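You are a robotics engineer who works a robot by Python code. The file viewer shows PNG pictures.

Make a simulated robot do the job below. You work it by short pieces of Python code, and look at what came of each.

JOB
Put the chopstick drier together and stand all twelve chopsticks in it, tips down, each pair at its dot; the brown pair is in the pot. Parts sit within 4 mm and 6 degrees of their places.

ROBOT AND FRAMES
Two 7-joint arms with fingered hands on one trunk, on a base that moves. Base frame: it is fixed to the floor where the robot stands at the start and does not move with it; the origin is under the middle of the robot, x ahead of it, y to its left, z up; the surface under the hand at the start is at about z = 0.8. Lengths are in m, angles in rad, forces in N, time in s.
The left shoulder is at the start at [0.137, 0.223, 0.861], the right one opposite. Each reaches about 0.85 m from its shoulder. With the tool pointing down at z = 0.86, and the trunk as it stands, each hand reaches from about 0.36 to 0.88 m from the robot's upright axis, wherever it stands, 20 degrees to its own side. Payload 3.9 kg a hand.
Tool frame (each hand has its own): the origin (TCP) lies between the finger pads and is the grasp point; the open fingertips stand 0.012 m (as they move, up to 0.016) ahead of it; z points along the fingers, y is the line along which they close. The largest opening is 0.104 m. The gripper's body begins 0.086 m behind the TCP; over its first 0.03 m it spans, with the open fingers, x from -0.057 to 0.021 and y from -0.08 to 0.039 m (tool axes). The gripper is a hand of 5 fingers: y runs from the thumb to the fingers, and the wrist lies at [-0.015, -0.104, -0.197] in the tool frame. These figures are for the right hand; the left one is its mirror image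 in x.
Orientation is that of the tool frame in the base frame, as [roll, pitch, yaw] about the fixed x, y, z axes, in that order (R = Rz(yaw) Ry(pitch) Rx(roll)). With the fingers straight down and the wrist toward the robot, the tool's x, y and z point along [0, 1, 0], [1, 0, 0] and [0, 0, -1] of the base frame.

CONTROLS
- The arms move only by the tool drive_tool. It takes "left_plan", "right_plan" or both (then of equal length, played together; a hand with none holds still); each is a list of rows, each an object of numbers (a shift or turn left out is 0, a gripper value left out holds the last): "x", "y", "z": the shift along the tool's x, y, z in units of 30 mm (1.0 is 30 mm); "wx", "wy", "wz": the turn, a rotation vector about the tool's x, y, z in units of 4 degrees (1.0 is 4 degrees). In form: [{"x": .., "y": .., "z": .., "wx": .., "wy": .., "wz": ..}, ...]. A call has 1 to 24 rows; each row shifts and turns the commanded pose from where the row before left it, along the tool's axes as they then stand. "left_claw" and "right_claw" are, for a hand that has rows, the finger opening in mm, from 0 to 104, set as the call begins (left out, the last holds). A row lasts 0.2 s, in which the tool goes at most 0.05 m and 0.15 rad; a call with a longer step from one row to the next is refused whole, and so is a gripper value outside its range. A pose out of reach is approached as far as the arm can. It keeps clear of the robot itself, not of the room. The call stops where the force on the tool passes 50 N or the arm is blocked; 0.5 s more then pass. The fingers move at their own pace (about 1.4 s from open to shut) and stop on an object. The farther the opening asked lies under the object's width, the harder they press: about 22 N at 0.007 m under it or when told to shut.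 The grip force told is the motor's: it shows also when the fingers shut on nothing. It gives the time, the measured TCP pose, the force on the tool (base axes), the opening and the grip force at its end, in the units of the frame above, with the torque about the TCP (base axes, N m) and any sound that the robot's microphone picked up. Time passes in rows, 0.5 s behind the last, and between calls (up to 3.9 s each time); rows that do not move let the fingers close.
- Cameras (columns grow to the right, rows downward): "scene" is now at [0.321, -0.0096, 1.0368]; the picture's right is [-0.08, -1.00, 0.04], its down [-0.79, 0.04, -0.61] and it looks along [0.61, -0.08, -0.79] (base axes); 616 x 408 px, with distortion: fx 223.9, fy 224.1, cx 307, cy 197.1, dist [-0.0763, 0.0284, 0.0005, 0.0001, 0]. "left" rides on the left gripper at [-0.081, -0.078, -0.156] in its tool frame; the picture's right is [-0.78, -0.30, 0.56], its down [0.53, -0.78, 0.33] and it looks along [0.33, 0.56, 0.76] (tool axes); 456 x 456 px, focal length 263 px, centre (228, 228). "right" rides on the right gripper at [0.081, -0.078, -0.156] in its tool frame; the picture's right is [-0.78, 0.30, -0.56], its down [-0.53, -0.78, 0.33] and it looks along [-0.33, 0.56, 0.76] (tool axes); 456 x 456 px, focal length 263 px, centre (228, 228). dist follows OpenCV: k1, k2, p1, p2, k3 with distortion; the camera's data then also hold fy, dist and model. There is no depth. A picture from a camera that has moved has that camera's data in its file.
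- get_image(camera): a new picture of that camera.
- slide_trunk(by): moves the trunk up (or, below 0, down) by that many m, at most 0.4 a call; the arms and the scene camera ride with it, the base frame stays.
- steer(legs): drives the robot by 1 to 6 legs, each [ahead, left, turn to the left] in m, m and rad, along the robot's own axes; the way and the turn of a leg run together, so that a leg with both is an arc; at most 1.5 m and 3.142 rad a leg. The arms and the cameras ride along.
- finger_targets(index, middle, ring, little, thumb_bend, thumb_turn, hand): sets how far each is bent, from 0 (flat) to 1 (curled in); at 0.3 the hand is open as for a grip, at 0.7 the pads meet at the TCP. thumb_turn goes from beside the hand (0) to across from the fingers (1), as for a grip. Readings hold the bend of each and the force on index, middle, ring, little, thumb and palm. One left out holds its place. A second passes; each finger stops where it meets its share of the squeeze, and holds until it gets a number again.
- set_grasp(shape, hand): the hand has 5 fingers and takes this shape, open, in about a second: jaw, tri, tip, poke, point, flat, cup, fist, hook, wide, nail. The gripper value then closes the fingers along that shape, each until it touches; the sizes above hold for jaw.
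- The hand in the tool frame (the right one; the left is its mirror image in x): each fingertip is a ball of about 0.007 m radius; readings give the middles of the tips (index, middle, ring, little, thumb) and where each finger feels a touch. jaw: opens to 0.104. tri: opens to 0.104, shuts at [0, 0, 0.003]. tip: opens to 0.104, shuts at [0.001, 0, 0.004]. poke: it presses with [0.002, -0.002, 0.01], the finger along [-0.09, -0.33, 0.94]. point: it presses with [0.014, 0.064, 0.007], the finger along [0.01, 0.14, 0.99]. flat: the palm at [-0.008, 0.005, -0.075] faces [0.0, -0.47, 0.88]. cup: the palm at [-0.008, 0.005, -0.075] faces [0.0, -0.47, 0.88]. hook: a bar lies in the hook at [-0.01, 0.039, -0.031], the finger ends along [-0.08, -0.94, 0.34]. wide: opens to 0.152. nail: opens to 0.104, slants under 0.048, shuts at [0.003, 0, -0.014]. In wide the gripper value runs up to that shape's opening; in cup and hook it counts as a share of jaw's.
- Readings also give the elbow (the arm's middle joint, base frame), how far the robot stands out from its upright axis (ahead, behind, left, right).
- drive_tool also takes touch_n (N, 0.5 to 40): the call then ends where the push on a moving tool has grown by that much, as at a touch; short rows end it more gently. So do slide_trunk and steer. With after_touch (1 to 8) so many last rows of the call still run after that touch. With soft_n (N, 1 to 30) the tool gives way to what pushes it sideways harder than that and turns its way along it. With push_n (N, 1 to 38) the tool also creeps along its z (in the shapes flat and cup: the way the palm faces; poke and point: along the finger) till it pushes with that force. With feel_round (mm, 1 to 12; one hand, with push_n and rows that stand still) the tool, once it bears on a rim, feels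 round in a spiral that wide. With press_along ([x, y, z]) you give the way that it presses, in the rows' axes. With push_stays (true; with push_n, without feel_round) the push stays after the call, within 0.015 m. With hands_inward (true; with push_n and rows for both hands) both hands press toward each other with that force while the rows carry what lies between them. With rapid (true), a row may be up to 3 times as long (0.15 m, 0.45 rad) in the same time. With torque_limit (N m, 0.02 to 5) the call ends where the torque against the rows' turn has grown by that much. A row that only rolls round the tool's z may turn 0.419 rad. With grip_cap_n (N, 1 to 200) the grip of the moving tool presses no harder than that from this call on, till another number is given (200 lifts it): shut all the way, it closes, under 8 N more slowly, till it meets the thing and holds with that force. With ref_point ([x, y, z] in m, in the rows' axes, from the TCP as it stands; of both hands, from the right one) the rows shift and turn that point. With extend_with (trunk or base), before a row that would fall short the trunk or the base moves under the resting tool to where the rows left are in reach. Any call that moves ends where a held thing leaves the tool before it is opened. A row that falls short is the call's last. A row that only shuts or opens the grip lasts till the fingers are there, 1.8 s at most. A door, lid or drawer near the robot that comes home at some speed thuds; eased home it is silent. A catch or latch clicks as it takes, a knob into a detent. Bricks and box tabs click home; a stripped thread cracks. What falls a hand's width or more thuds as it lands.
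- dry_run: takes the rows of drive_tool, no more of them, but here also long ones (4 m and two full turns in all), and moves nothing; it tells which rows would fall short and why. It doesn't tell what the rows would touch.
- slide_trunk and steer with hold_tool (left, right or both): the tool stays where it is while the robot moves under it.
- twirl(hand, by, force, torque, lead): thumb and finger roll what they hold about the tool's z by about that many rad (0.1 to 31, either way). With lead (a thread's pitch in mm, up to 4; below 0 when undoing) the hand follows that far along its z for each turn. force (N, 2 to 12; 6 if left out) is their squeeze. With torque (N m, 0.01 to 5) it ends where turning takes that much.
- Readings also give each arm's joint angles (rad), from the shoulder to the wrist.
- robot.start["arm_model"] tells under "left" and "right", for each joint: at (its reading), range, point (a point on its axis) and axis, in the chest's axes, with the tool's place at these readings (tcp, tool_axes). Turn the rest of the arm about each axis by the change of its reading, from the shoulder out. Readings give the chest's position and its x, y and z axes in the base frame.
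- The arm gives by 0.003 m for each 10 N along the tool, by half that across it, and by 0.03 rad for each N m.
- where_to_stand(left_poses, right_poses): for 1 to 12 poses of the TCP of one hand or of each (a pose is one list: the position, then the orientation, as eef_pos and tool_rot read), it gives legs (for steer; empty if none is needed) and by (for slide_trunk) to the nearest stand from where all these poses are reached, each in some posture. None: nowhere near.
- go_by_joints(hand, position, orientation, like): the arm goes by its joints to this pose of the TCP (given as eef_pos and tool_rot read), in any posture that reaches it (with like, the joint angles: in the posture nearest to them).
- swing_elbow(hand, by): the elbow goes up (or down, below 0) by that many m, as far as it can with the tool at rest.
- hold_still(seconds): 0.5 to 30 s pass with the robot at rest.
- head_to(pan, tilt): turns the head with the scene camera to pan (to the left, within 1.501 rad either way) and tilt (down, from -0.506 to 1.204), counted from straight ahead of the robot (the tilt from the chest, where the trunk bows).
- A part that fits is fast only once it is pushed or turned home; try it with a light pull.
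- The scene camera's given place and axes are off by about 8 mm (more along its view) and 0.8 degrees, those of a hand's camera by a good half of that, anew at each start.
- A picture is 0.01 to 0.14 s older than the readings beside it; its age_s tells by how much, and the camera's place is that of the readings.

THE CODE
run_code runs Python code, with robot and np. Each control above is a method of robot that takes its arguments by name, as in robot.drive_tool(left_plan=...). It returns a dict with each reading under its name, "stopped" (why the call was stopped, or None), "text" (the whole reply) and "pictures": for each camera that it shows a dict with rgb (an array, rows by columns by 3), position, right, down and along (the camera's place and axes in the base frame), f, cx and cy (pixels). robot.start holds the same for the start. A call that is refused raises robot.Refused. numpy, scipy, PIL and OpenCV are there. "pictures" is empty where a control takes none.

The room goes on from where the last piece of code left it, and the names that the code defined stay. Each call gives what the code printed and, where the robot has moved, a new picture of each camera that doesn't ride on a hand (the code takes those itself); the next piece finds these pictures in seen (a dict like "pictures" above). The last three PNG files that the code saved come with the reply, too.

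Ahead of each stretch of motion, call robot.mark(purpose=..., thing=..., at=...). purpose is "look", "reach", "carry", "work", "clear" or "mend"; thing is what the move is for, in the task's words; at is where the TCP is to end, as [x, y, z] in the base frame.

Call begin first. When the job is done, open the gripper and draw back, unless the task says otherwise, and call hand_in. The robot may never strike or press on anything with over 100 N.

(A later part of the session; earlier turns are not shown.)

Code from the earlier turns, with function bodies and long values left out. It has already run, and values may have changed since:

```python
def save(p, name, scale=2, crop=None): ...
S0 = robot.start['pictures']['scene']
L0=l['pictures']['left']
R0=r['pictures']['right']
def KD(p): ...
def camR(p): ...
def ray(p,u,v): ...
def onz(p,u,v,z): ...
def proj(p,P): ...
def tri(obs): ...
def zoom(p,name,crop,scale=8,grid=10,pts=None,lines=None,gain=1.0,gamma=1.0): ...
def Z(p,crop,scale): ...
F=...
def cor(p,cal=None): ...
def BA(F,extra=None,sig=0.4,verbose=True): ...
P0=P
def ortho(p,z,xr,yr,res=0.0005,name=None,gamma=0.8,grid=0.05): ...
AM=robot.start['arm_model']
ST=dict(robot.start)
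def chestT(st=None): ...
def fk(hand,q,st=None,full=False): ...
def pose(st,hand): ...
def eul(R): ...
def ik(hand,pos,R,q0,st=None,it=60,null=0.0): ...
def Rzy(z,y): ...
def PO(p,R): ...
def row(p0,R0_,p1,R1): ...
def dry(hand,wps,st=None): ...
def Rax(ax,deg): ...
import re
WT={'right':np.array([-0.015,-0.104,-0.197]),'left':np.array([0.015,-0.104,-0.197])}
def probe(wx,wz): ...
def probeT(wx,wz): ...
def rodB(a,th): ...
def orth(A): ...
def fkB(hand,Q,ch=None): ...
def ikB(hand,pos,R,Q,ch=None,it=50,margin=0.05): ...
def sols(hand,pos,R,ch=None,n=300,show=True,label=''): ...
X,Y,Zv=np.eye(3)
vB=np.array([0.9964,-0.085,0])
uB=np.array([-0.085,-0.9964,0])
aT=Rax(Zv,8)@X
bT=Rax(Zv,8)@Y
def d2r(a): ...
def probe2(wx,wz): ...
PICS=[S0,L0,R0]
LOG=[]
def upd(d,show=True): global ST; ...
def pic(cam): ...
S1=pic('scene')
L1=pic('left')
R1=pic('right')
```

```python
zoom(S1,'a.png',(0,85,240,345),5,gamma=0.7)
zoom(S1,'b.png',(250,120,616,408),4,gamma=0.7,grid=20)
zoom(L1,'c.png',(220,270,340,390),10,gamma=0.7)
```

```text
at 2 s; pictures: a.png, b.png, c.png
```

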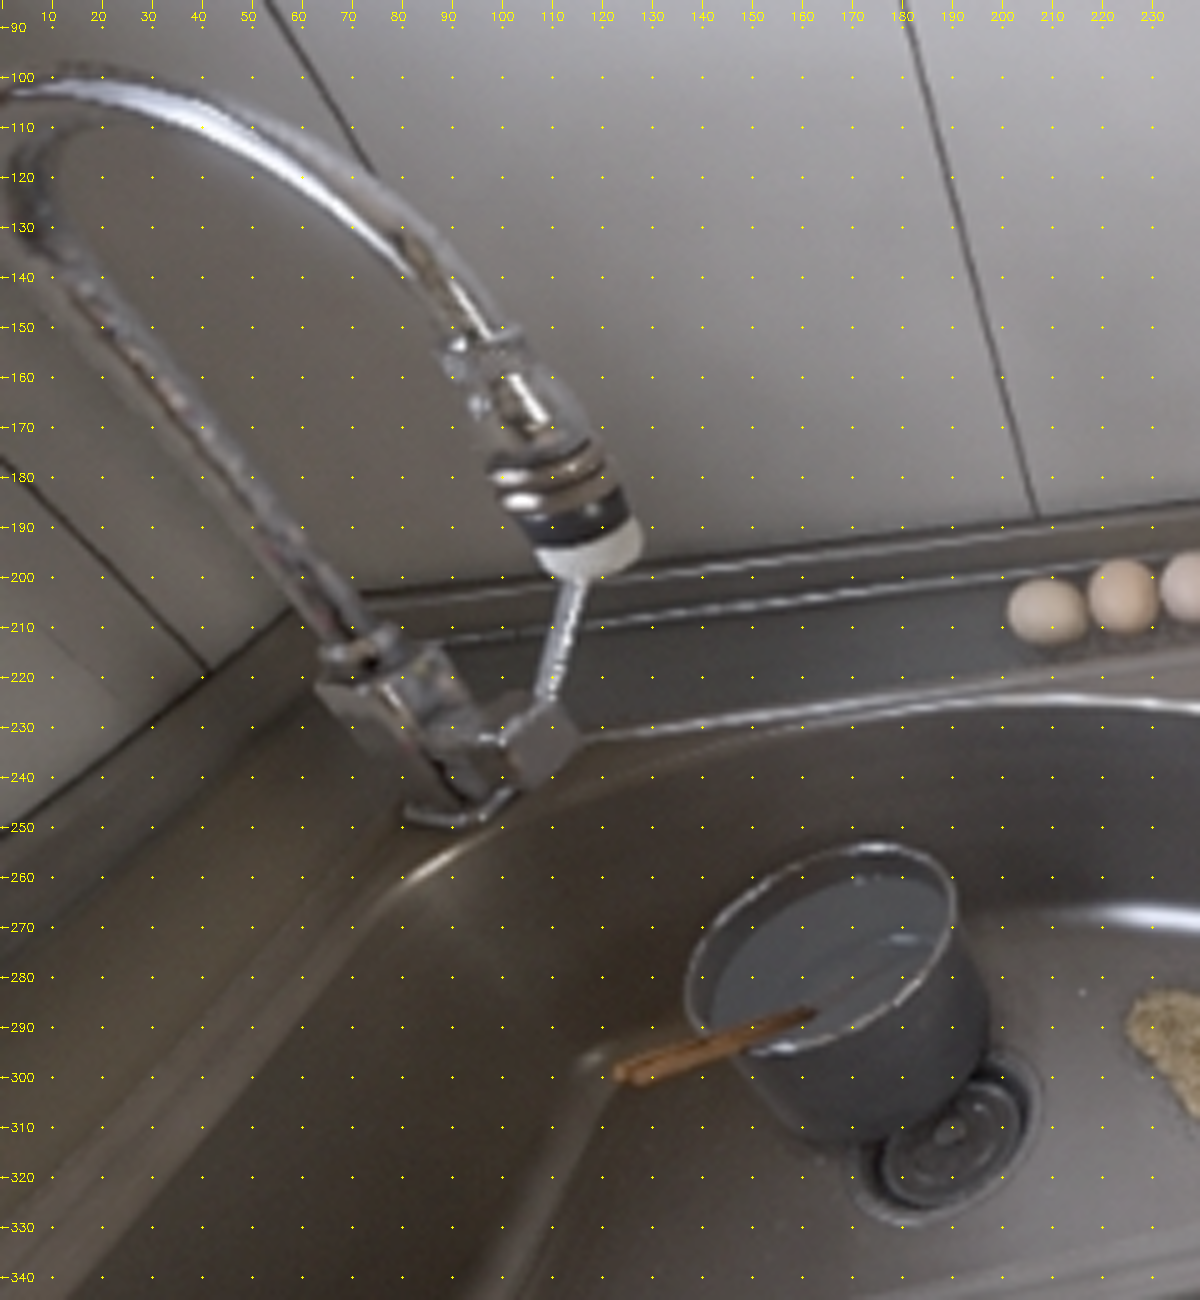

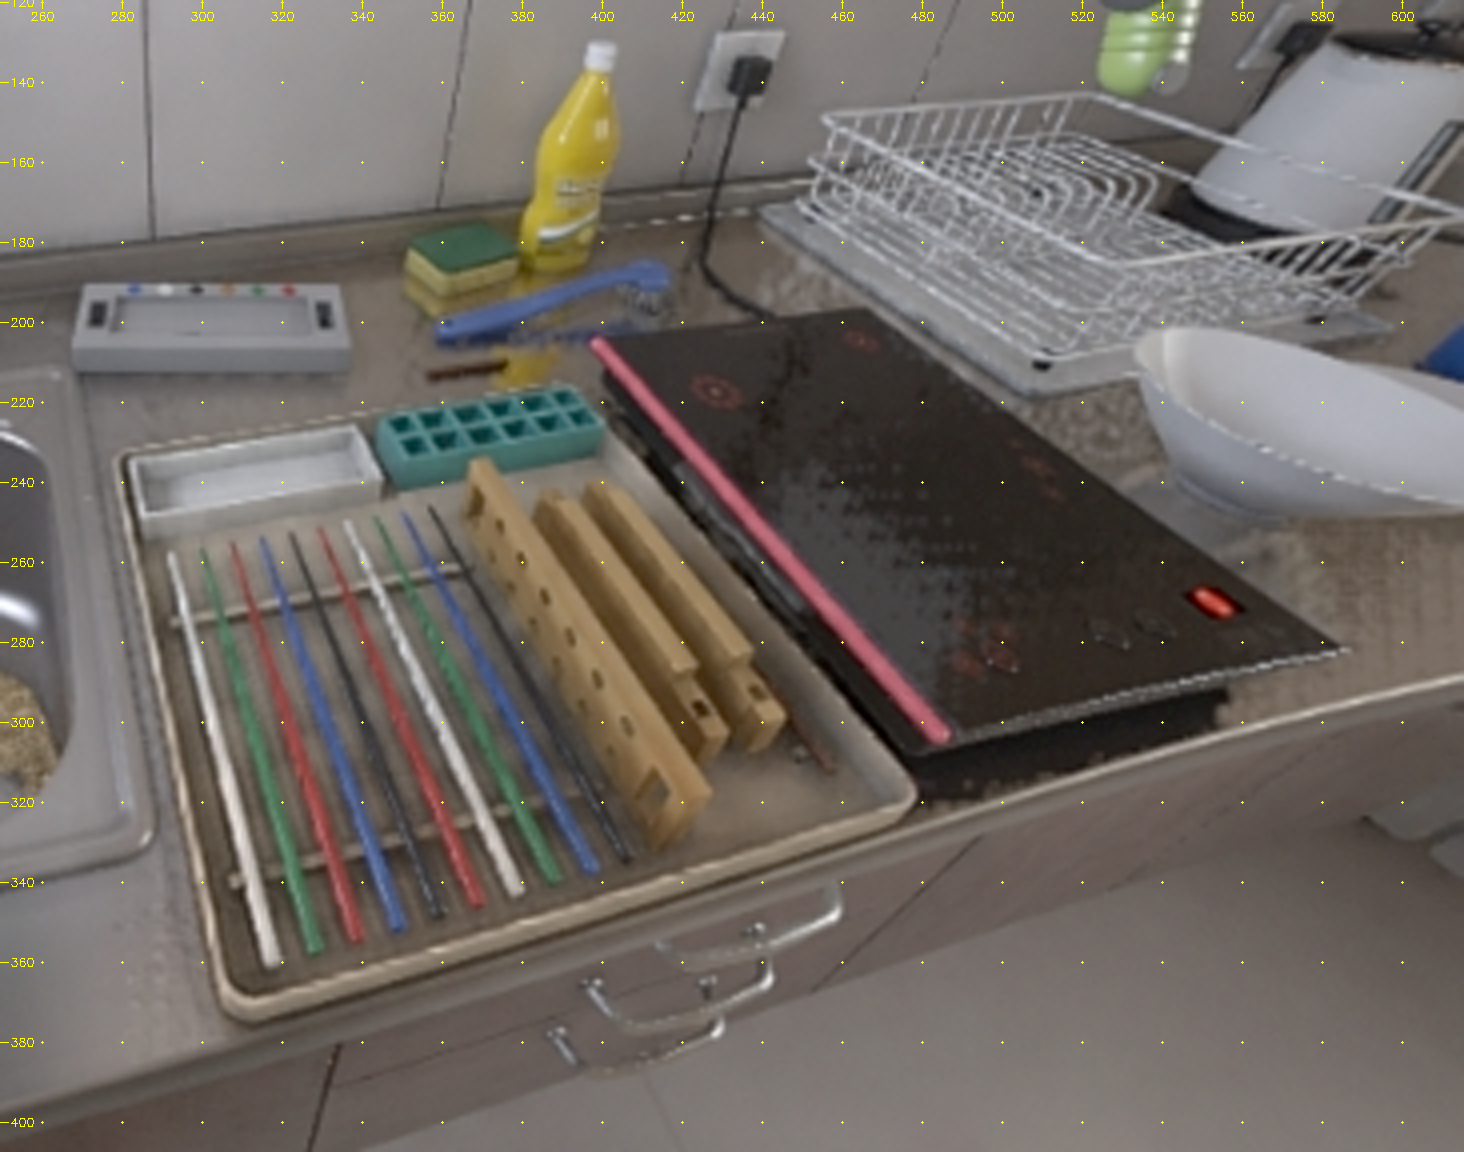

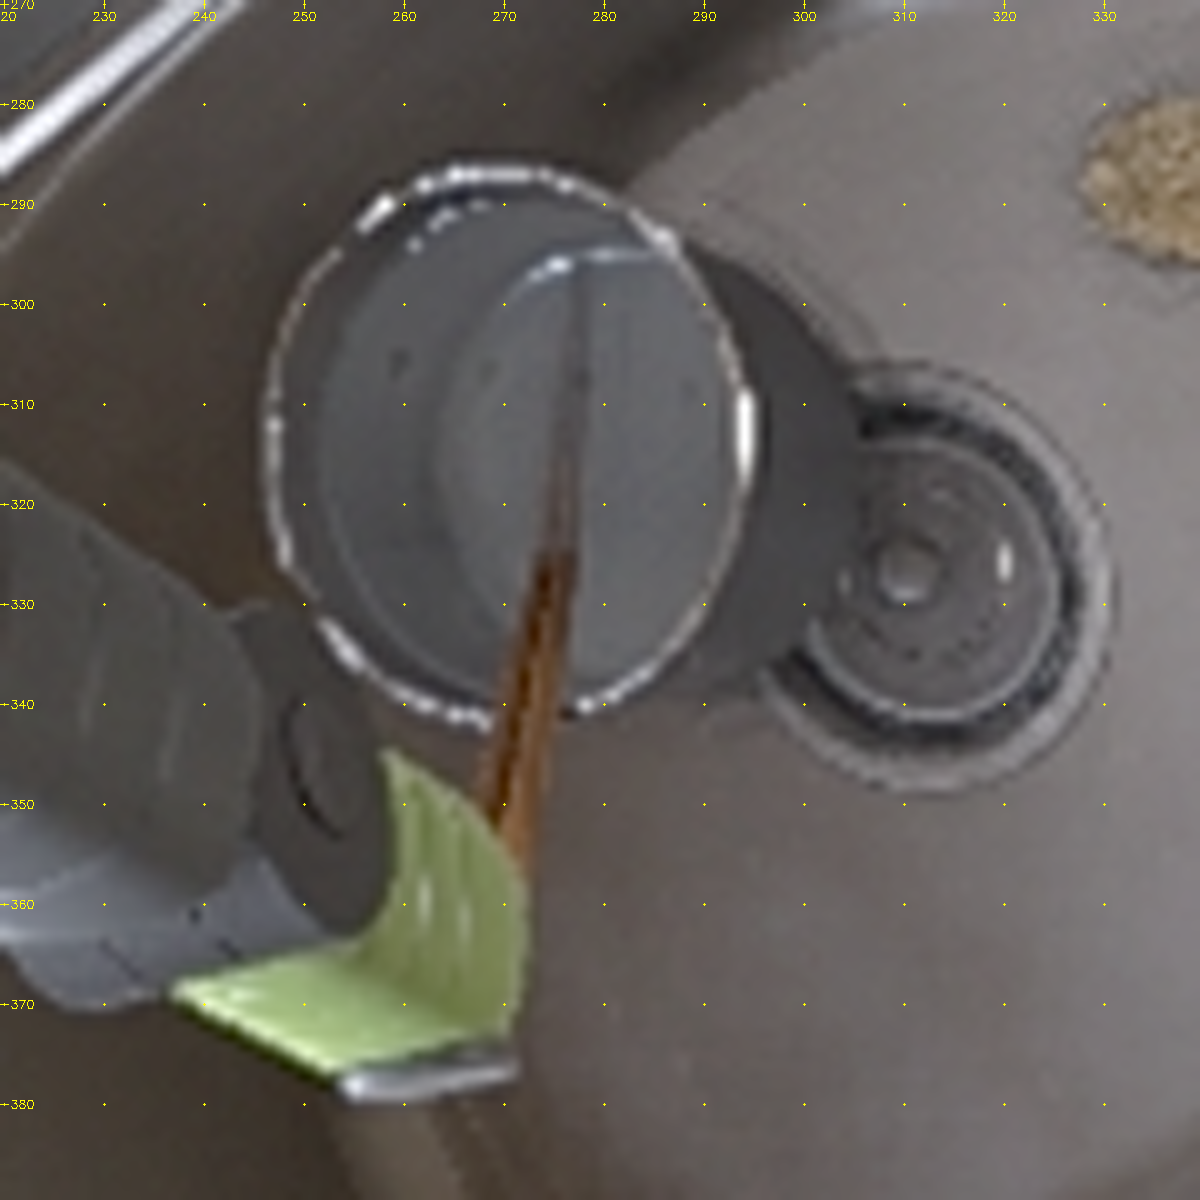

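```python
pts=np.array(list(P0.values()))
zoom(cor(S1),'a.png',(260,180,470,345),7,gamma=0.7,pts=pts)
zoom(cor(L1),'b.png',(300,90,456,290),7,gamma=0.7,pts=pts)
zoom(cor(R1),'c.png',(0,70,210,380),5,gamma=0.7,pts=pts)
```

```text
at 2 s; pictures: a.png, b.png, c.png
```

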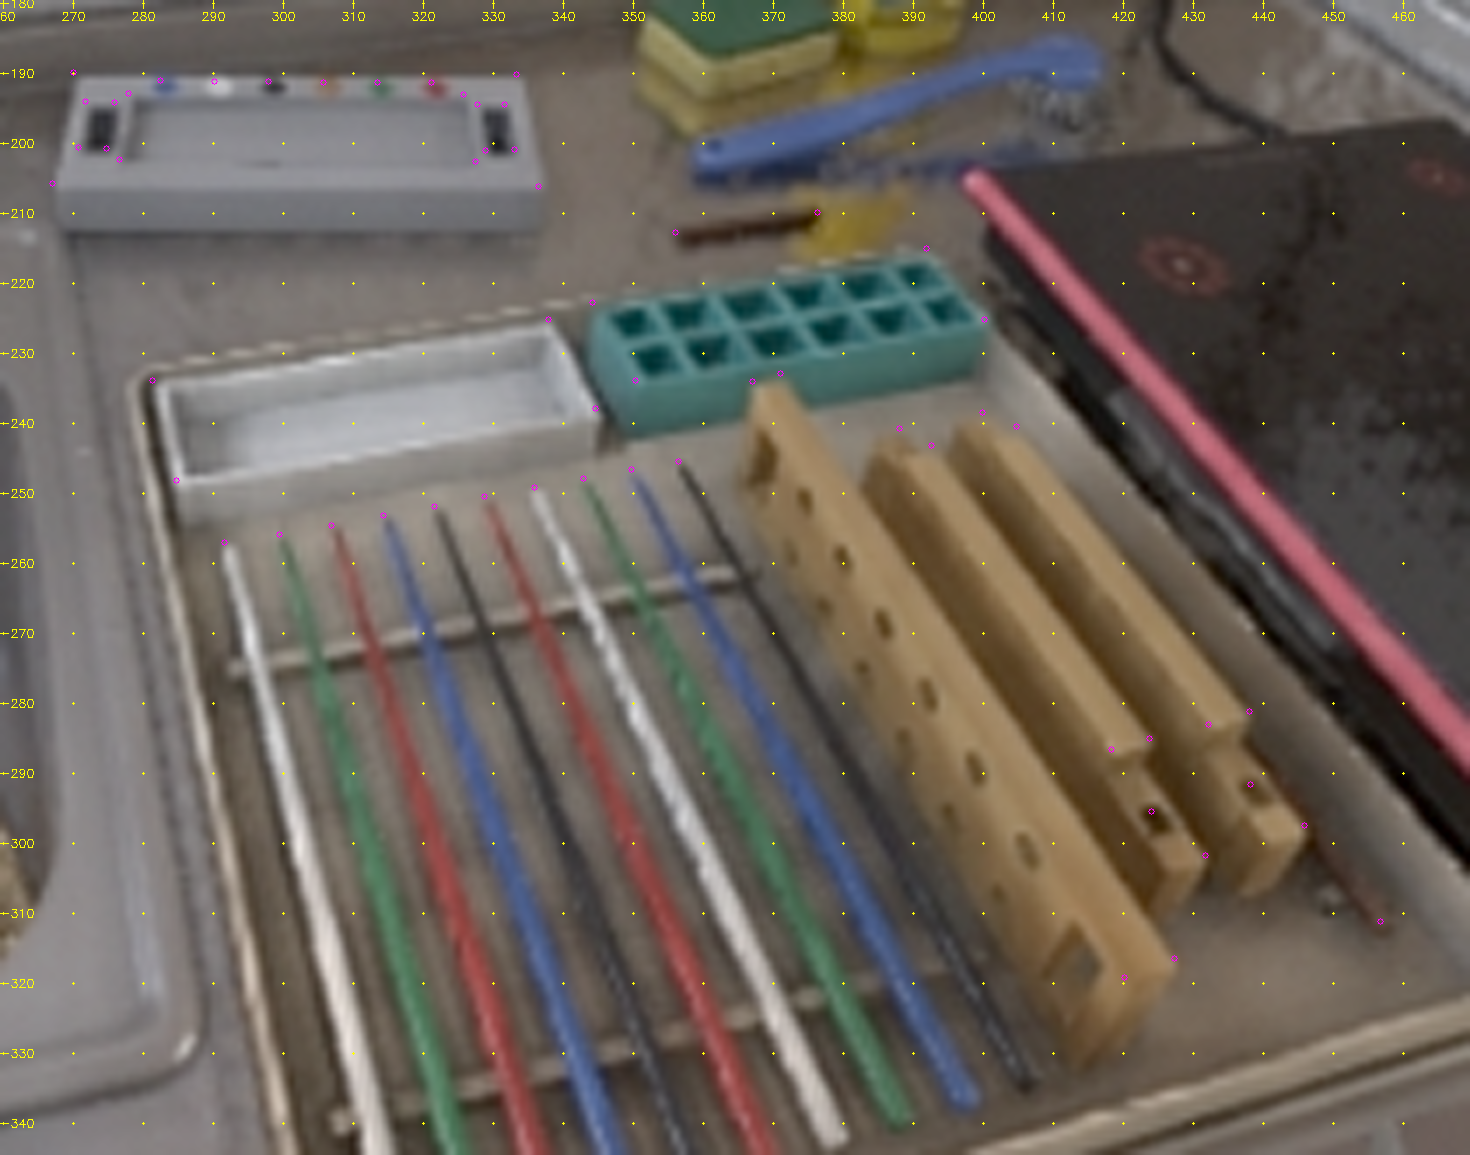

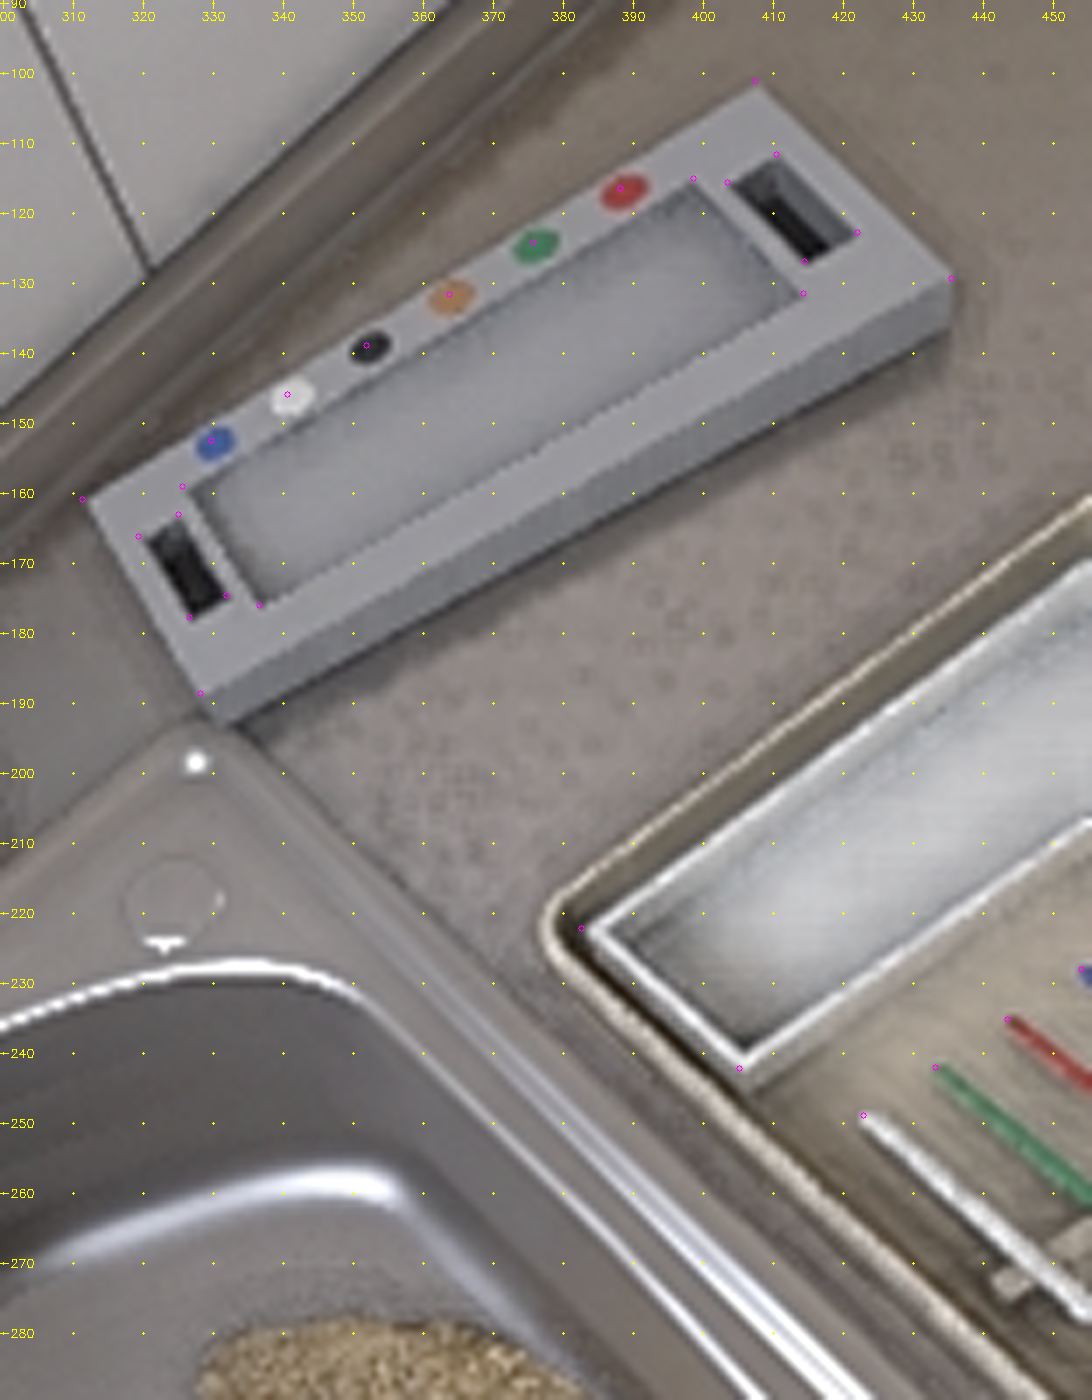

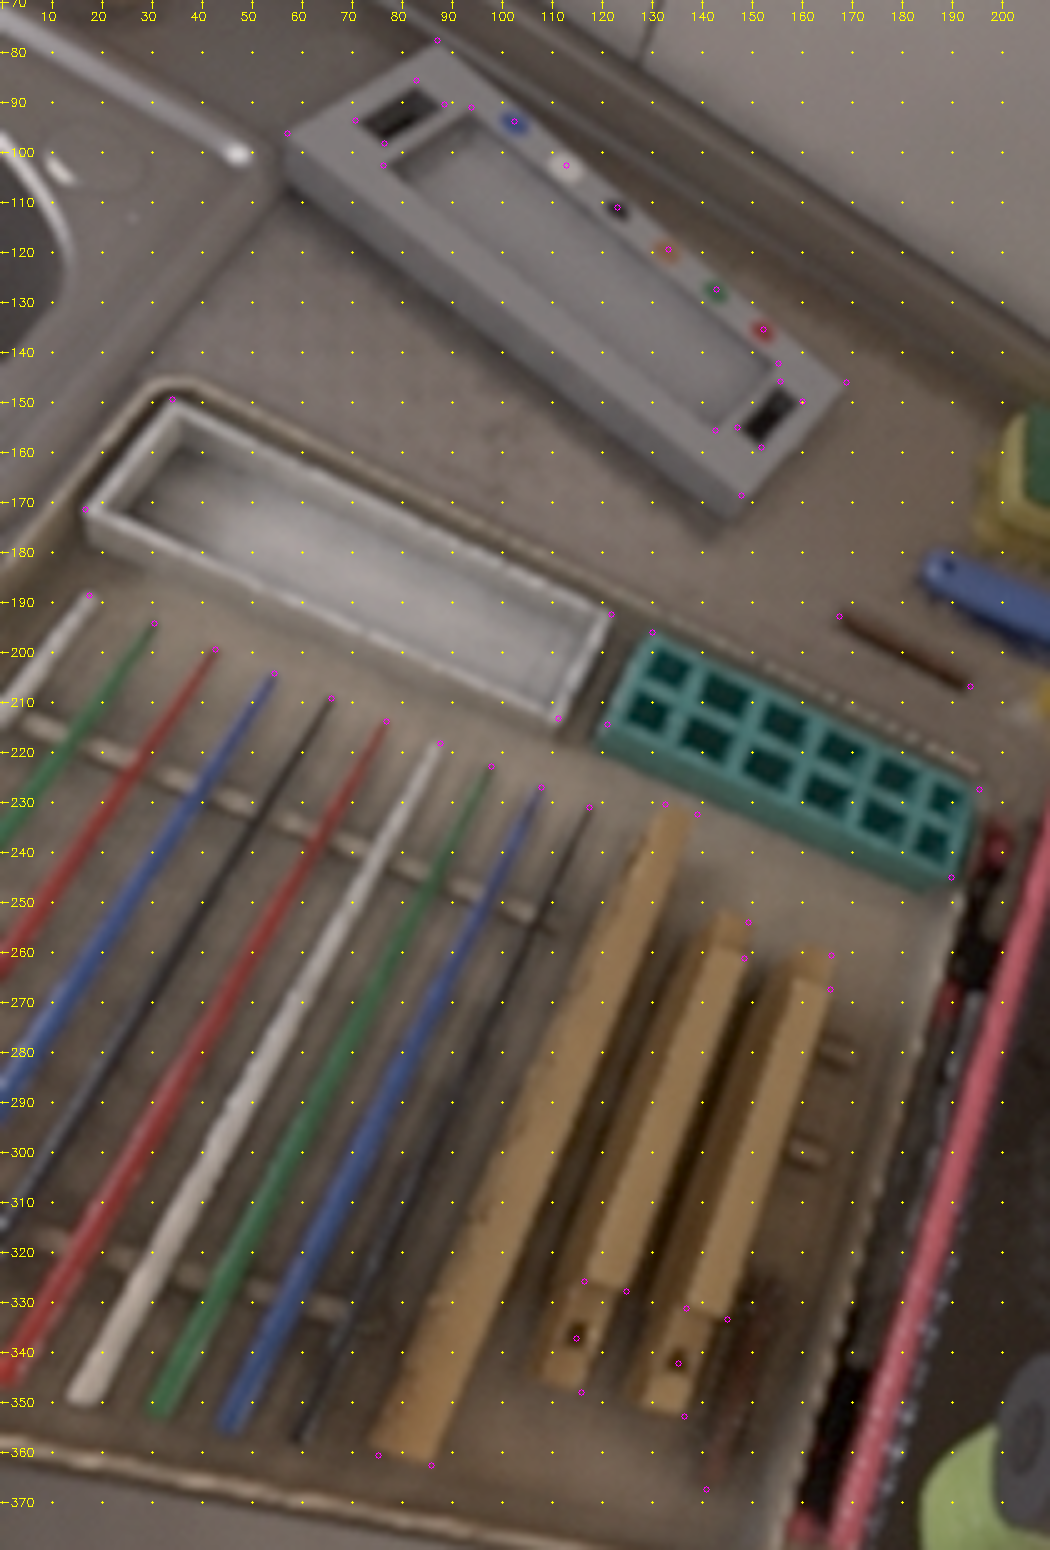

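```python
s1=Z(S1,(260,180),7); l1=Z(L1,(300,90),7); r1=Z(R1,(0,70),5)
add={'blue':[s1(164,86),l1(215,443),r1(514,123)],'white':[s1(219,86),l1(292,397),r1(566,168)],'black':[s1(273,87),l1(370,348),r1(617,210)],
'orange':[s1(328,88),l1(452,297),r1(666,251)],'green':[s1(381,88),l1(536,246),r1(715,291)],'red':[s1(434,89),l1(624,192),r1(762,331)],
'bBL':[s1(76,76),l1(86,501),r1(436,44)],'bBR':[s1(523,76),l1(760,84),r1(845,382)],'bFR':[s1(543,191),l1(953,282),r1(738,492)],'bFL':[s1(56,189),l1(202,698),r1(286,136)],
'tBL':[s1(156,385),l1(586,930),r1(173,400)],'tBR':[s1(552,323),r1(610,616)],'tFR':[s1(598,413),r1(557,724)],'tFL':[s1(179,486),l1(741,1070),r1(84,513)],
'tip1':[s1(228,546),l1(866,1116),r1(90,597)],'tip2':[s1(283,538),l1(938,1069),r1(153,625)],'tip3':[s1(336,528),l1(1010,1020),r1(214,650)],
'tip4':[s1(388,521),r1(273,675)],'tip5':[s1(439,511),r1(331,699)],'tip6':[s1(489,502),r1(385,723)],'tip7':[s1(538,493),r1(437,745)],'tip8':[s1(586,485),r1(490,767)],'tip9':[s1(635,476),r1(540,788)],'tip10':[s1(681,467),r1(589,808)],
'p1_hole':[s1(1156,820),r1(575,1333)],'p2_hole':[s1(1255,790),r1(678,1360)],
'peg2_L':[s1(676,238),r1(839,619)],'peg2_R':[s1(818,218),r1(968,688)],
}
for k,v in add.items(): F[k]+=v
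s0a=Z(S0,(305,255),12); s0b=Z(S0,(410,235),12); r0c=Z(R0,(0,280),12); s1b=Z(S1,(250,120),4)
F['end1']=[s0a(472,1170),s1b(272,963)]
F['end2']=[s0a(735,1090),s1b(316,951)]
F['end3']=[s0a(985,1015),s1b(357,940)]
F['end4']=[s0a(1228,940),s1b(399,930)]
F['end5']=[s0b(196,1103),s1b(440,917)]
F['end6']=[s0b(417,1040),s1b(478,905)]
F['end7']=[s0b(628,972),s1(838,1142),r0c(118,858),r1(82,1401)]
F['end8']=[s0b(832,905),s1(902,1122),r0c(370,903),r1(157,1415)]
F['end9']=[s0b(1028,843),s1(967,1105),r0c(603,953),r1(229,1430)]
F['end10']=[s0b(1222,783),s1(1027,1088),r0c(823,988),r1(300,1441)]
F['sinkspot']=[(L0,280+(158+.5)/6-.5,35+(800+.5)/6-.5),l1(196,762)]; del F['sinkspot']
cal,P,s=BA(F)
```

```text
{'scene': array([ 0.0001,  0.0029, -0.0092,  0.0071,  0.0109,  0.0019]), 'left': array([ 0.004 ,  0.0009,  0.0007, -0.0091, -0.0052,  0.0056]), 'right': array([-0.0019, -0.0022,  0.0038,  0.0012,  0.0032, -0.001 ])} cost 89.20883971571882
bBL [0.8652 0.048  0.8284] [0.  0.1] [ 0.2 -0.3] [0.1 0.3] [0.2 0.3] [0.1 0.1] [ 0.2 -0.2]
bBR [ 0.8461 -0.1823  0.8304] [-0.2 -0.1] [-0.1  0.1] [ 0.2 -0.4] [-0.4  0.4] [-0.4 -0. ] [-0.1  0.4]
bFR [ 0.7479 -0.1726  0.8313] [-0.2 -0. ] [ 0.4 -0.9] [0.3 0.4] [-0.4 -0. ] [-0.1 -0. ] [0.3 0.9]
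bFL [0.7691 0.0545 0.8288] [0.5 0.2] [-0.3 -0.2] [-0.2  0.2] [0. 0.] [ 0.2 -0.2] [ 0.2 -0. ]
blue [0.8531 0.0028 0.8293] [0.1 0.2] [-0.  -0.2] [0. 0.] [0.1 0. ] [-0. -0.] [0.1 0.1]
white [ 0.8504 -0.025   0.8294] [0. 0.] [ 0.1 -0. ] [0.2 0. ] [-0.1  0.1] [-0.1 -0. ] [-0.  -0.1]
black [ 0.8484 -0.0527  0.8295] [ 0.1 -0. ] [0.  0.1] [0. 0.] [-0.1 -0. ] [-0.1  0. ] [-0.  -0.1]
orange [ 0.8464 -0.0809  0.8292] [ 0.1 -0.1] [ 0.  -0.1] [0.  0.1] [-0.2 -0.1] [-0.   0.1] [0.2 0.1]
green [ 0.844  -0.1085  0.8296] [0.  0.1] [-0.  -0.1] [0.1 0. ] [-0.1 -0.1] [-0.1 -0. ] [0.  0.1]
red [ 0.8417 -0.1363  0.8297] [0.1 0.2] [-0.2 -0.1] [ 0.1 -0.1] [ 0.  -0.2] [-0.1 -0. ] [0. 0.]
rBL [0.8455 0.0192 0.8273] [-0.   0.1] [-0.1 -0. ] [ 0.  -0.2]
rBR [ 0.8292 -0.1513  0.8297] [-0.3 -0. ] [0.2 0. ] [0.1 0.1]
rFL [0.7854 0.0231 0.8292] [0.4 0.1] [-0.1 -0.1] [-0.1 -0. ]
rFR [ 0.7716 -0.147   0.8296] [-0.  0.] [ 0. -0.]
sL_BL [0.8377 0.0406 0.8283] [0.2 0.1] [ 0.1 -0.2] [0.  0.2]
sL_BR [0.835  0.026  0.8293] [ 0.1 -0.2] [0.2 0. ] [-0.   0.3]
sL_FR [0.7967 0.0294 0.8282] [-0.4 -0. ] [-0.1  0.2] [ 0.1 -0.4]
sL_FL [0.797  0.043  0.8289] [ 0.2 -0.1] [-0.2  0.1] [-0.2 -0.1]
sR_BL [ 0.8215 -0.157   0.8286] [0.1 0.1] [ 0.2 -0.3] [0.1 0.2]
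sR_BR [ 0.8188 -0.1705  0.8298] [-0.4  0.1] [ 0.4 -0.3] [0.3 0.2]
sR_FR [ 0.7791 -0.1678  0.8302] [ 0.3 -0.2] [-0.2  0.3] [-0.2 -0. ]
sR_FL [ 0.7814 -0.1538  0.8289] [0.7 0.1] [-0.6  0.1] [-0.4 -0.3]
tBL [0.6344 0.0083 0.829 ] [ 0.3 -0.2] [-0.3  0.2] [-0.2 -0.2] [ 0.1 -0. ] [-0.3 -0. ] [-0.1  0.3]
tBR [ 0.6579 -0.1587  0.8293] [-0.1 -0.2] [-0.1  0.2] [-0.1  0.1] [ 0.1 -0. ]
tFR [ 0.6034 -0.1661  0.8298] [ 0.1 -0. ] [-0.2  0.3] [0.  0.1] [ 0.1 -0.8]
tFL [ 0.5787 -0.0002  0.8301] [-0.5 -0.2] [0.  0.3] [0.1 0.3] [ 0.2 -0.1] [0.1 0. ] [ 0.3 -0.3]
gBL [ 0.6564 -0.1764  0.8386] [-0. -0.] [0. 0.]
gBR [ 0.681  -0.3358  0.838 ] [-0.4 -0.6] [-0.   0.9]
gFR [ 0.6336 -0.3419  0.8374] [-0.3 -0.4] [-0.   0.6]
gFL [ 0.6087 -0.1825  0.8389] [0.3 0.3] [ 0.  -0.5]
tip1 [ 0.5561 -0.0173  0.8203] [-0.4 -0. ] [0.  0.1] [ 0.2 -0.3] [0.1 0.2] [-0.   0.1] [ 0.  -0.1]
tip2 [ 0.5589 -0.0375  0.8199] [0.1 0.2] [-0.2 -0.2] [ 0.1 -0.2] [0.  0.1] [-0.  0.] [ 0.2 -0.1]
tip3 [ 0.5618 -0.0572  0.8198] [0.2 0.1] [-0.2 -0.3] [ 0.1 -0.1] [-0.1  0.2] [-0.1  0.1] [0.3 0. ]
tip4 [ 0.5646 -0.0769  0.82  ] [0.2 0.2] [-0.2 -0.1] [-0.1 -0.2] [ 0.2 -0. ]
tip5 [ 0.5677 -0.0967  0.8197] [0.1 0.1] [-0.1 -0.1] [-0.1 -0. ] [ 0.1 -0. ]
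tip6 [ 0.5703 -0.1163  0.8201] [0.1 0.1] [-0.1  0.1] [-0.2 -0.1] [ 0.1 -0.2]
tip7 [ 0.573  -0.136   0.8203] [ 0. -0.] [-0.3  0.1] [-0.1 -0.1] [ 0.4 -0.1]
tip8 [ 0.5757 -0.1558  0.8205] [0.  0.1] [-0.1  0.1] [ 0.  -0.2] [ 0.1 -0.1]
tip9 [ 0.5786 -0.1755  0.8205] [0.1 0.1] [-0.1  0.1] [-0.2 -0.2] [ 0.1 -0.1]
tip10 [ 0.5816 -0.1953  0.8204] [0.  0.1] [-0.1  0. ] [-0.  -0.2] [ 0.1 -0. ]
pl_far_R [ 0.5839 -0.2295  0.8626] [-0.3 -0.5] [-0.   0.7]
pl_far_L [ 0.5805 -0.2169  0.863 ] [-0.1 -0.1] [-0.   0.1]
pl_near_R [ 0.3544 -0.2635  0.8614] [0.1 0.3] [ 0.1 -0.4]
pl_near_L [ 0.3521 -0.2483  0.8596] [0.1 0.3] [ 0.1 -0.4]
p1_sh_R [ 0.4202 -0.2923  0.8605] [0.2 0.5] [ 0.1 -0.8]
p1_sh_L [ 0.4177 -0.2781  0.861 ] [0.1 0.2] [ 0.  -0.3]
p2_sh_R [ 0.4254 -0.3288  0.8608] [0.1 0.2] [ 0.  -0.2]
p2_sh_L [ 0.4231 -0.3139  0.8601] [0.1 0.2] [ 0.  -0.3]
p1_end_R [ 0.3885 -0.2972  0.8482] [0.1 0.3] [ 0.  -0.4]
p2_end_R [ 0.3938 -0.3331  0.8483] [0.2 0.5] [ 0.1 -1.1]
p1_hole [ 0.4022 -0.2864  0.8508] [-0.1 -0.1] [-0.2  0.1] [-0.4 -0.4] [0.3 0.6]
p2_hole [ 0.4076 -0.3225  0.8503] [-0.  -0.1] [-0.1  0.1] [-0.3 -0. ] [0.2 0.3]
p1_fsh_R [ 0.5421 -0.2725  0.8631] [-0.4 -0.7] [-0.   1.2]
p2_fsh_R [ 0.5487 -0.3088  0.8626] [-0.1 -0.1] [-0.   0.1]
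p1_far_R [ 0.5586 -0.2686  0.8555] [-0.4 -0.7] [-0.   1.4]
p2_far_R [ 0.5643 -0.3044  0.855 ] [-0.1 -0.2] [-0.   0.2]
peg1_near [ 0.3776 -0.3616  0.8172] [-0.  -0.1] [-0.   0.2]
peg2_L [ 0.7426 -0.2425  0.8031] [0.4 0.6] [-0.1 -0.4] [ 0.4 -0.1] [-0.1 -0.4]
peg2_R [ 0.7519 -0.317   0.8039] [-0.1 -0.1] [-0.2  0.3] [ 0.2 -0.1] [ 0.1 -0.2]
end1 [ 0.3197 -0.051   0.8205] [-0.  0.] [ 0. -0.]
end2 [ 0.3227 -0.0711  0.8196] [ 0.1 -0. ] [-0.1  0.1]
end3 [ 0.3255 -0.0907  0.8195] [-0.  0.] [ 0. -0.]
end4 [ 0.3284 -0.1114  0.8177] [-0.1  0.1] [ 0.2 -0.2]
end5 [ 0.3316 -0.1314  0.8175] [-0.  0.] [ 0. -0.]
end6 [ 0.3338 -0.1498  0.8197] [ 0. -0.] [-0.   0.1]
end7 [ 0.337  -0.1706  0.8185] [ 0.1 -0.2] [-0.2  0.5] [ 0.1 -0.3] [-0.1  0.4]
end8 [ 0.34   -0.1905  0.8186] [-0.  -0.3] [0.  0.3] [-0.  -0.2] [-0.1  0.5]
end9 [ 0.3427 -0.2104  0.8184] [ 0.  -0.1] [0.  0.1] [ 0.1 -0.3] [-0.2  0.5]
end10 [ 0.3458 -0.2299  0.819 ] [-0.3 -0.4] [ 0.3 -0.4] [0.3 0.2] [-0.8  0.8]
at 2 s; pictures: none, as the robot has not moved
```

```python
CAL=cal; P0=P
q=cor(S1)
fb=onz(q,90,247,0.805); print('tap base',fb)
def vert_height(q,u,v,xy):
    o,d=ray(q,u,v); t=((xy-o[:2])@d[:2])/(d[:2]@d[:2]); return o+t*d
print('riser',vert_height(q,8,130,fb[:2]),vert_height(q,72,213,fb[:2]))
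for nm,(u,v) in dict(spout=(118,197),neck=(96,153),arc=(55,115),arc2=(15,103),lever=(115,200),hub=(108,232)).items():
    o,d=ray(q,u,v); print(nm,[ (o+d*t).round(3).tolist() for t in (0.55,0.6,0.65,0.7,0.75,0.8)])
print('cooker', tri([(cor(S0),466.5,93),(cor(S1),398.5,205),(cor(R0),252.5,197),(cor(R1),214.5,222)]))
print('cooker near', tri([(cor(S1),486,303),(cor(R1),168,378)]))
print('bottle top', tri([(cor(S1),400,131),(cor(R0),352,104),(cor(R1),297,145)]))
print('drain', tri([(cor(S1),189.5,311),(cor(S0),142,241.5),(cor(L1),310.5,326.5),(cor(L0),290.5,324)]))
print('water entry', tri([(cor(S1),162,287),(cor(S0),89,207.5),(cor(L1),275.5,325),(cor(L0),247.5,322)]))
print('counter edge',onz(q,260,393,0.8),onz(q,450,335,0.8),onz(q,600,292,0.8))
for u,v in [(333,381),(327,407),(494,329),(452,367)]:
    o,d=ray(q,u,v); print('cab',[ (o+d*(z-o[2])/d[2]).round(3).tolist() for z in (0.76,0.7,0.6,0.4,0.2,0.1)])
for u,v in [(580,325),(500,352),(400,398)]:
    o,d=ray(q,u,v); print('cab bottom',[ (o+d*(z-o[2])/d[2]).round(3).tolist() for z in (0.2,0.1,0.0)])
```

```text
tap base [0.645  0.5532 0.805 ]
riser [0.6582 0.5415 1.1297] [0.6549 0.5445 0.9195]
spout [[0.545, 0.315, 1.034], [0.579, 0.345, 1.012], [0.613, 0.374, 0.99], [0.647, 0.404, 0.968], [0.681, 0.433, 0.946], [0.715, 0.463, 0.924]]
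neck [[0.571, 0.334, 1.114], [0.607, 0.365, 1.099], [0.643, 0.396, 1.085], [0.679, 0.427, 1.07], [0.716, 0.458, 1.056], [0.752, 0.49, 1.041]]
arc [[0.568, 0.36, 1.181], [0.604, 0.394, 1.173], [0.64, 0.428, 1.164], [0.676, 0.461, 1.156], [0.712, 0.495, 1.147], [0.749, 0.528, 1.139]]
arc2 [[0.55, 0.383, 1.201], [0.585, 0.419, 1.194], [0.619, 0.454, 1.188], [0.653, 0.49, 1.181], [0.688, 0.526, 1.174], [0.722, 0.561, 1.168]]
lever [[0.54, 0.319, 1.031], [0.573, 0.349, 1.009], [0.606, 0.379, 0.986], [0.64, 0.409, 0.964], [0.673, 0.439, 0.942], [0.707, 0.468, 0.92]]
hub [[0.498, 0.328, 0.987], [0.528, 0.358, 0.961], [0.558, 0.389, 0.935], [0.587, 0.419, 0.909], [0.617, 0.45, 0.883], [0.647, 0.481, 0.857]]
cooker (array([ 0.716 , -0.372 ,  0.8498]), [array([-1.6, -1.5]), array([0.7, 0.5]), array([-0.2, -0.2]), array([0.1, 0.9])])
cooker near (array([ 0.3744, -0.4065,  0.8515]), [array([-1.2, -0.5]), array([0.4, 1.2])])
bottle top (array([ 0.93  , -0.4293,  1.025 ]), [array([0.2, 0. ]), array([-0.6, -0.5]), array([0.3, 0.2])])
drain (array([0.5489, 0.3003, 0.61  ]), [array([ 0., -0.]), array([ 0.1, -0. ]), array([0.1, 0.2]), array([-0.1, -0.2])])
water entry (array([0.5762, 0.3623, 0.6987]), [array([-0.1,  0. ]), array([-0.9,  0.3]), array([ 0. , -0.2]), array([ 0.3, -0.5])])
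counter edge [0.2871 0.0497 0.8   ] [ 0.3421 -0.3285  0.8   ] [ 0.4019 -0.7583  0.8   ]
cab [[0.303, -0.081, 0.76], [0.318, -0.089, 0.7], [0.343, -0.103, 0.6], [0.394, -0.131, 0.4], [0.445, -0.159, 0.2], [0.471, -0.173, 0.1]]
cab [[0.267, -0.063, 0.76], [0.278, -0.07, 0.7], [0.296, -0.08, 0.6], [0.333, -0.101, 0.4], [0.37, -0.123, 0.2], [0.389, -0.133, 0.1]]
cab [[0.357, -0.466, 0.76], [0.379, -0.519, 0.7], [0.415, -0.608, 0.6], [0.488, -0.785, 0.4], [0.56, -0.963, 0.2], [0.596, -1.051, 0.1]]
cab [[0.3, -0.322, 0.76], [0.315, -0.359, 0.7], [0.34, -0.42, 0.6], [0.39, -0.541, 0.4], [0.439, -0.663, 0.2], [0.464, -0.724, 0.1]]
cab bottom [[0.546, -1.395, 0.2], [0.581, -1.524, 0.1], [0.616, -1.653, 0.0]]
cab bottom [[0.47, -0.912, 0.2], [0.497, -0.996, 0.1], [0.525, -1.08, 0.0]]
cab bottom [[0.368, -0.402, 0.2], [0.386, -0.438, 0.1], [0.404, -0.475, 0.0]]
at 2 s; pictures: none, as the robot has not moved
```

```python
C=np.array([0.807,-0.0615,0.8295])
CH0=chestT()
def standch(bx,by,th,ch=None):
    Rc,tc=ch or CH0; Rz=Rax(Zv,th) if th else np.eye(3)
    return Rz@Rc,Rz@tc+np.array([bx,by,0])
def tilt(fw,al): return np.array(fw)*np.sin(d2r(al))-Zv*np.cos(d2r(al))
TK={}
TK['tray pick']=([0.618,-0.079,0.826],Rzy(-Zv,aT))
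TK['tray place']=(C+0.03*Zv,Rzy(-Zv,vB))
TK['grid pick']=([0.645,-0.259,0.83],Rzy(-Zv,aT))
for sg in (1,-1):
    for al in (0,25):
        TK['post pick %d %d'%(sg,al)]=([0.46,-0.31,0.85],Rzy(tilt(aT,al),sg*bT))
        TK['postR %d %d'%(sg,al)]=(C+0.1*uB-0.017*vB+0.09*Zv,Rzy(tilt(vB,90-al),sg*uB))
        TK['postL %d %d'%(sg,al)]=(C-0.1*uB-0.017*vB+0.09*Zv,Rzy(tilt(vB,90-al),sg*uB))
        TK['stickL %d %d'%(sg,al)]=([0.345,-0.047,0.82],Rzy(tilt(aT,al),sg*bT))
        TK['stickR %d %d'%(sg,al)]=([0.371,-0.226,0.82],Rzy(tilt(aT,al),sg*bT))
        TK['pegL %d %d'%(sg,al)]=(C-0.1*uB-0.035*vB+0.145*Zv,Rzy(tilt(vB,al),sg*uB))
        TK['pegR %d %d'%(sg,al)]=(C+0.1*uB-0.035*vB+0.145*Zv,Rzy(tilt(vB,al),sg*uB))
    TK['plate pick %d'%sg]=([0.468,-0.24,0.85],Rzy(-Zv,sg*bT))
TK['plate place']=(C-0.017*vB+0.135*Zv,Rzy(vB,-Zv))
def wd(k,ch):
    p,R=TK[k]; W=np.array(p)+R@WT['right']; return np.linalg.norm(W-(ch[0]@np.array(AM['right']['point'][1])+ch[1]))
stands=[(0,0,0),(0,0,20),(0.0,0.1,8),(-0.01,0.1,25),(-0.02,0.2,8),(-0.02,0.2,20),(-0.035,0.3,8),(-0.035,0.3,20)]
print(' '*18,stands)
for s_ in stands: 
    ch=standch(*s_); print(s_,ch[0]@np.array(AM['right']['point'][1])+ch[1])
for k in TK: print('%-18s'%k,'   '.join('%.3f'%wd(k,standch(*s_)) for s_ in stands))
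```

```text
[(0, 0, 0), (0, 0, 20), (0.0, 0.1, 8), (-0.01, 0.1, 25), (-0.02, 0.2, 8), (-0.02, 0.2, 20), (-0.035, 0.3, 8), (-0.035, 0.3, 20)]
(0, 0, 0) [ 0.0576 -0.2237  1.0495]
(0, 0, 20) [ 0.1307 -0.1905  1.0495]
(0.0, 0.1, 8) [ 0.0882 -0.1135  1.0495]
(-0.01, 0.1, 25) [ 0.1368 -0.0784  1.0495]
(-0.02, 0.2, 8) [ 0.0682 -0.0135  1.0495]
(-0.02, 0.2, 20) [0.1107 0.0095 1.0495]
(-0.035, 0.3, 8) [0.0532 0.0865 1.0495]
(-0.035, 0.3, 20) [0.0957 0.1095 1.0495]
tray pick          0.474   0.396   0.430   0.382   0.460   0.424   0.504   0.475
tray place         0.663   0.585   0.616   0.565   0.636   0.596   0.667   0.632
grid pick          0.491   0.425   0.489   0.459   0.550   0.526   0.618   0.600
post pick 1 0      0.471   0.421   0.499   0.485   0.579   0.566   0.662   0.653
postR 1 0          0.586   0.509   0.531   0.481   0.546   0.507   0.574   0.540
postL 1 0          0.689   0.612   0.608   0.550   0.588   0.542   0.581   0.538
stickL 1 0         0.327   0.249   0.290   0.250   0.336   0.309   0.399   0.381
stickR 1 0         0.359   0.304   0.379   0.364   0.458   0.445   0.541   0.533
pegL 1 0           0.816   0.737   0.744   0.687   0.734   0.689   0.734   0.691
pegR 1 0           0.731   0.653   0.683   0.633   0.701   0.661   0.728   0.692
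post pick 1 25     0.401   0.360   0.443   0.437   0.530   0.523   0.619   0.616
postR 1 25         0.582   0.502   0.527   0.475   0.542   0.502   0.571   0.535
postL 1 25         0.685   0.607   0.603   0.545   0.584   0.537   0.578   0.533
stickL 1 25        0.246   0.169   0.212   0.180   0.270   0.251   0.345   0.335
stickR 1 25        0.287   0.242   0.324   0.319   0.412   0.407   0.502   0.502
pegL 1 25          0.745   0.666   0.668   0.610   0.654   0.608   0.650   0.607
pegR 1 25          0.651   0.572   0.600   0.549   0.616   0.576   0.644   0.609
plate pick 1       0.455   0.396   0.468   0.446   0.540   0.522   0.616   0.603
post pick -1 0     0.373   0.301   0.356   0.322   0.412   0.388   0.479   0.462
postR -1 0         0.532   0.464   0.519   0.485   0.571   0.544   0.631   0.609
postL -1 0         0.576   0.498   0.522   0.472   0.539   0.500   0.568   0.534
stickL -1 0        0.380   0.308   0.284   0.225   0.259   0.212   0.266   0.229
stickR -1 0        0.302   0.223   0.256   0.213   0.297   0.269   0.359   0.341
pegL -1 0          0.756   0.679   0.711   0.661   0.731   0.691   0.759   0.723
pegR -1 0          0.724   0.655   0.708   0.671   0.755   0.724   0.807   0.780
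post pick -1 25    0.293   0.223   0.284   0.257   0.350   0.333   0.428   0.417
postR -1 25        0.545   0.475   0.531   0.496   0.583   0.555   0.643   0.620
postL -1 25        0.588   0.509   0.535   0.483   0.552   0.512   0.582   0.547
stickL -1 25       0.325   0.261   0.221   0.166   0.185   0.140   0.195   0.165
stickR -1 25       0.228   0.152   0.183   0.148   0.235   0.217   0.310   0.302
pegL -1 25         0.675   0.597   0.627   0.577   0.645   0.605   0.674   0.639
pegR -1 25         0.638   0.569   0.624   0.587   0.672   0.642   0.727   0.702
plate pick -1      0.390   0.312   0.351   0.308   0.391   0.360   0.447   0.424
plate place        0.572   0.492   0.514   0.461   0.527   0.486   0.554   0.518
at 2 s; pictures: none, as the robot has not moved
```

```python
q=cor(S1)
for z in (0.83,0.85): print('corner',onz(q,58,205,z),onz(q,0,251,z),onz(q,207,188,z),onz(q,287,179,z),onz(q,420,166,z))
robot.mark(purpose='look',thing='floor and wall beside the robot, and the pot',at=ST['right_eef_pos'])
upd(robot.head_to(pan=0.6,tilt=1.1),False)
S2=pic('scene'); print({k:v for k,v in S2.items() if k not in('rgb','st')})
zoom(S2,'a.png',(0,0,616,408),2,grid=50,gamma=0.7)
```

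```text
corner [0.8259 0.7638 0.83  ] [0.6259 0.7333 0.83  ] [0.8985 0.2851 0.83  ] [ 0.9441 -0.0136  0.83  ] [ 1.0275 -0.6229  0.83  ]
corner [0.7965 0.7291 0.85  ] [0.6054 0.6999 0.85  ] [0.8658 0.2719 0.85  ] [ 0.9093 -0.0134  0.85  ] [ 0.9889 -0.5952  0.85  ]
{'position': array([0.1255, 0.0378, 1.2224]), 'right': array([ 0.558 , -0.8242, -0.096 ]), 'down': array([-0.8003, -0.504 , -0.325 ]), 'along': array([ 0.2194,  0.2582, -0.9408]), 'f': 223.9, 'cx': 307.0, 'cy': 197.1, 'fy': 224.1, 'dist': array([-0.0763,  0.0284,  0.0005,  0.0001,  0.    ]), 'model': 'radial', 'age_s': 0.049, 'cam': 'scene'}
at 4 s; pictures: scene, a.png
```

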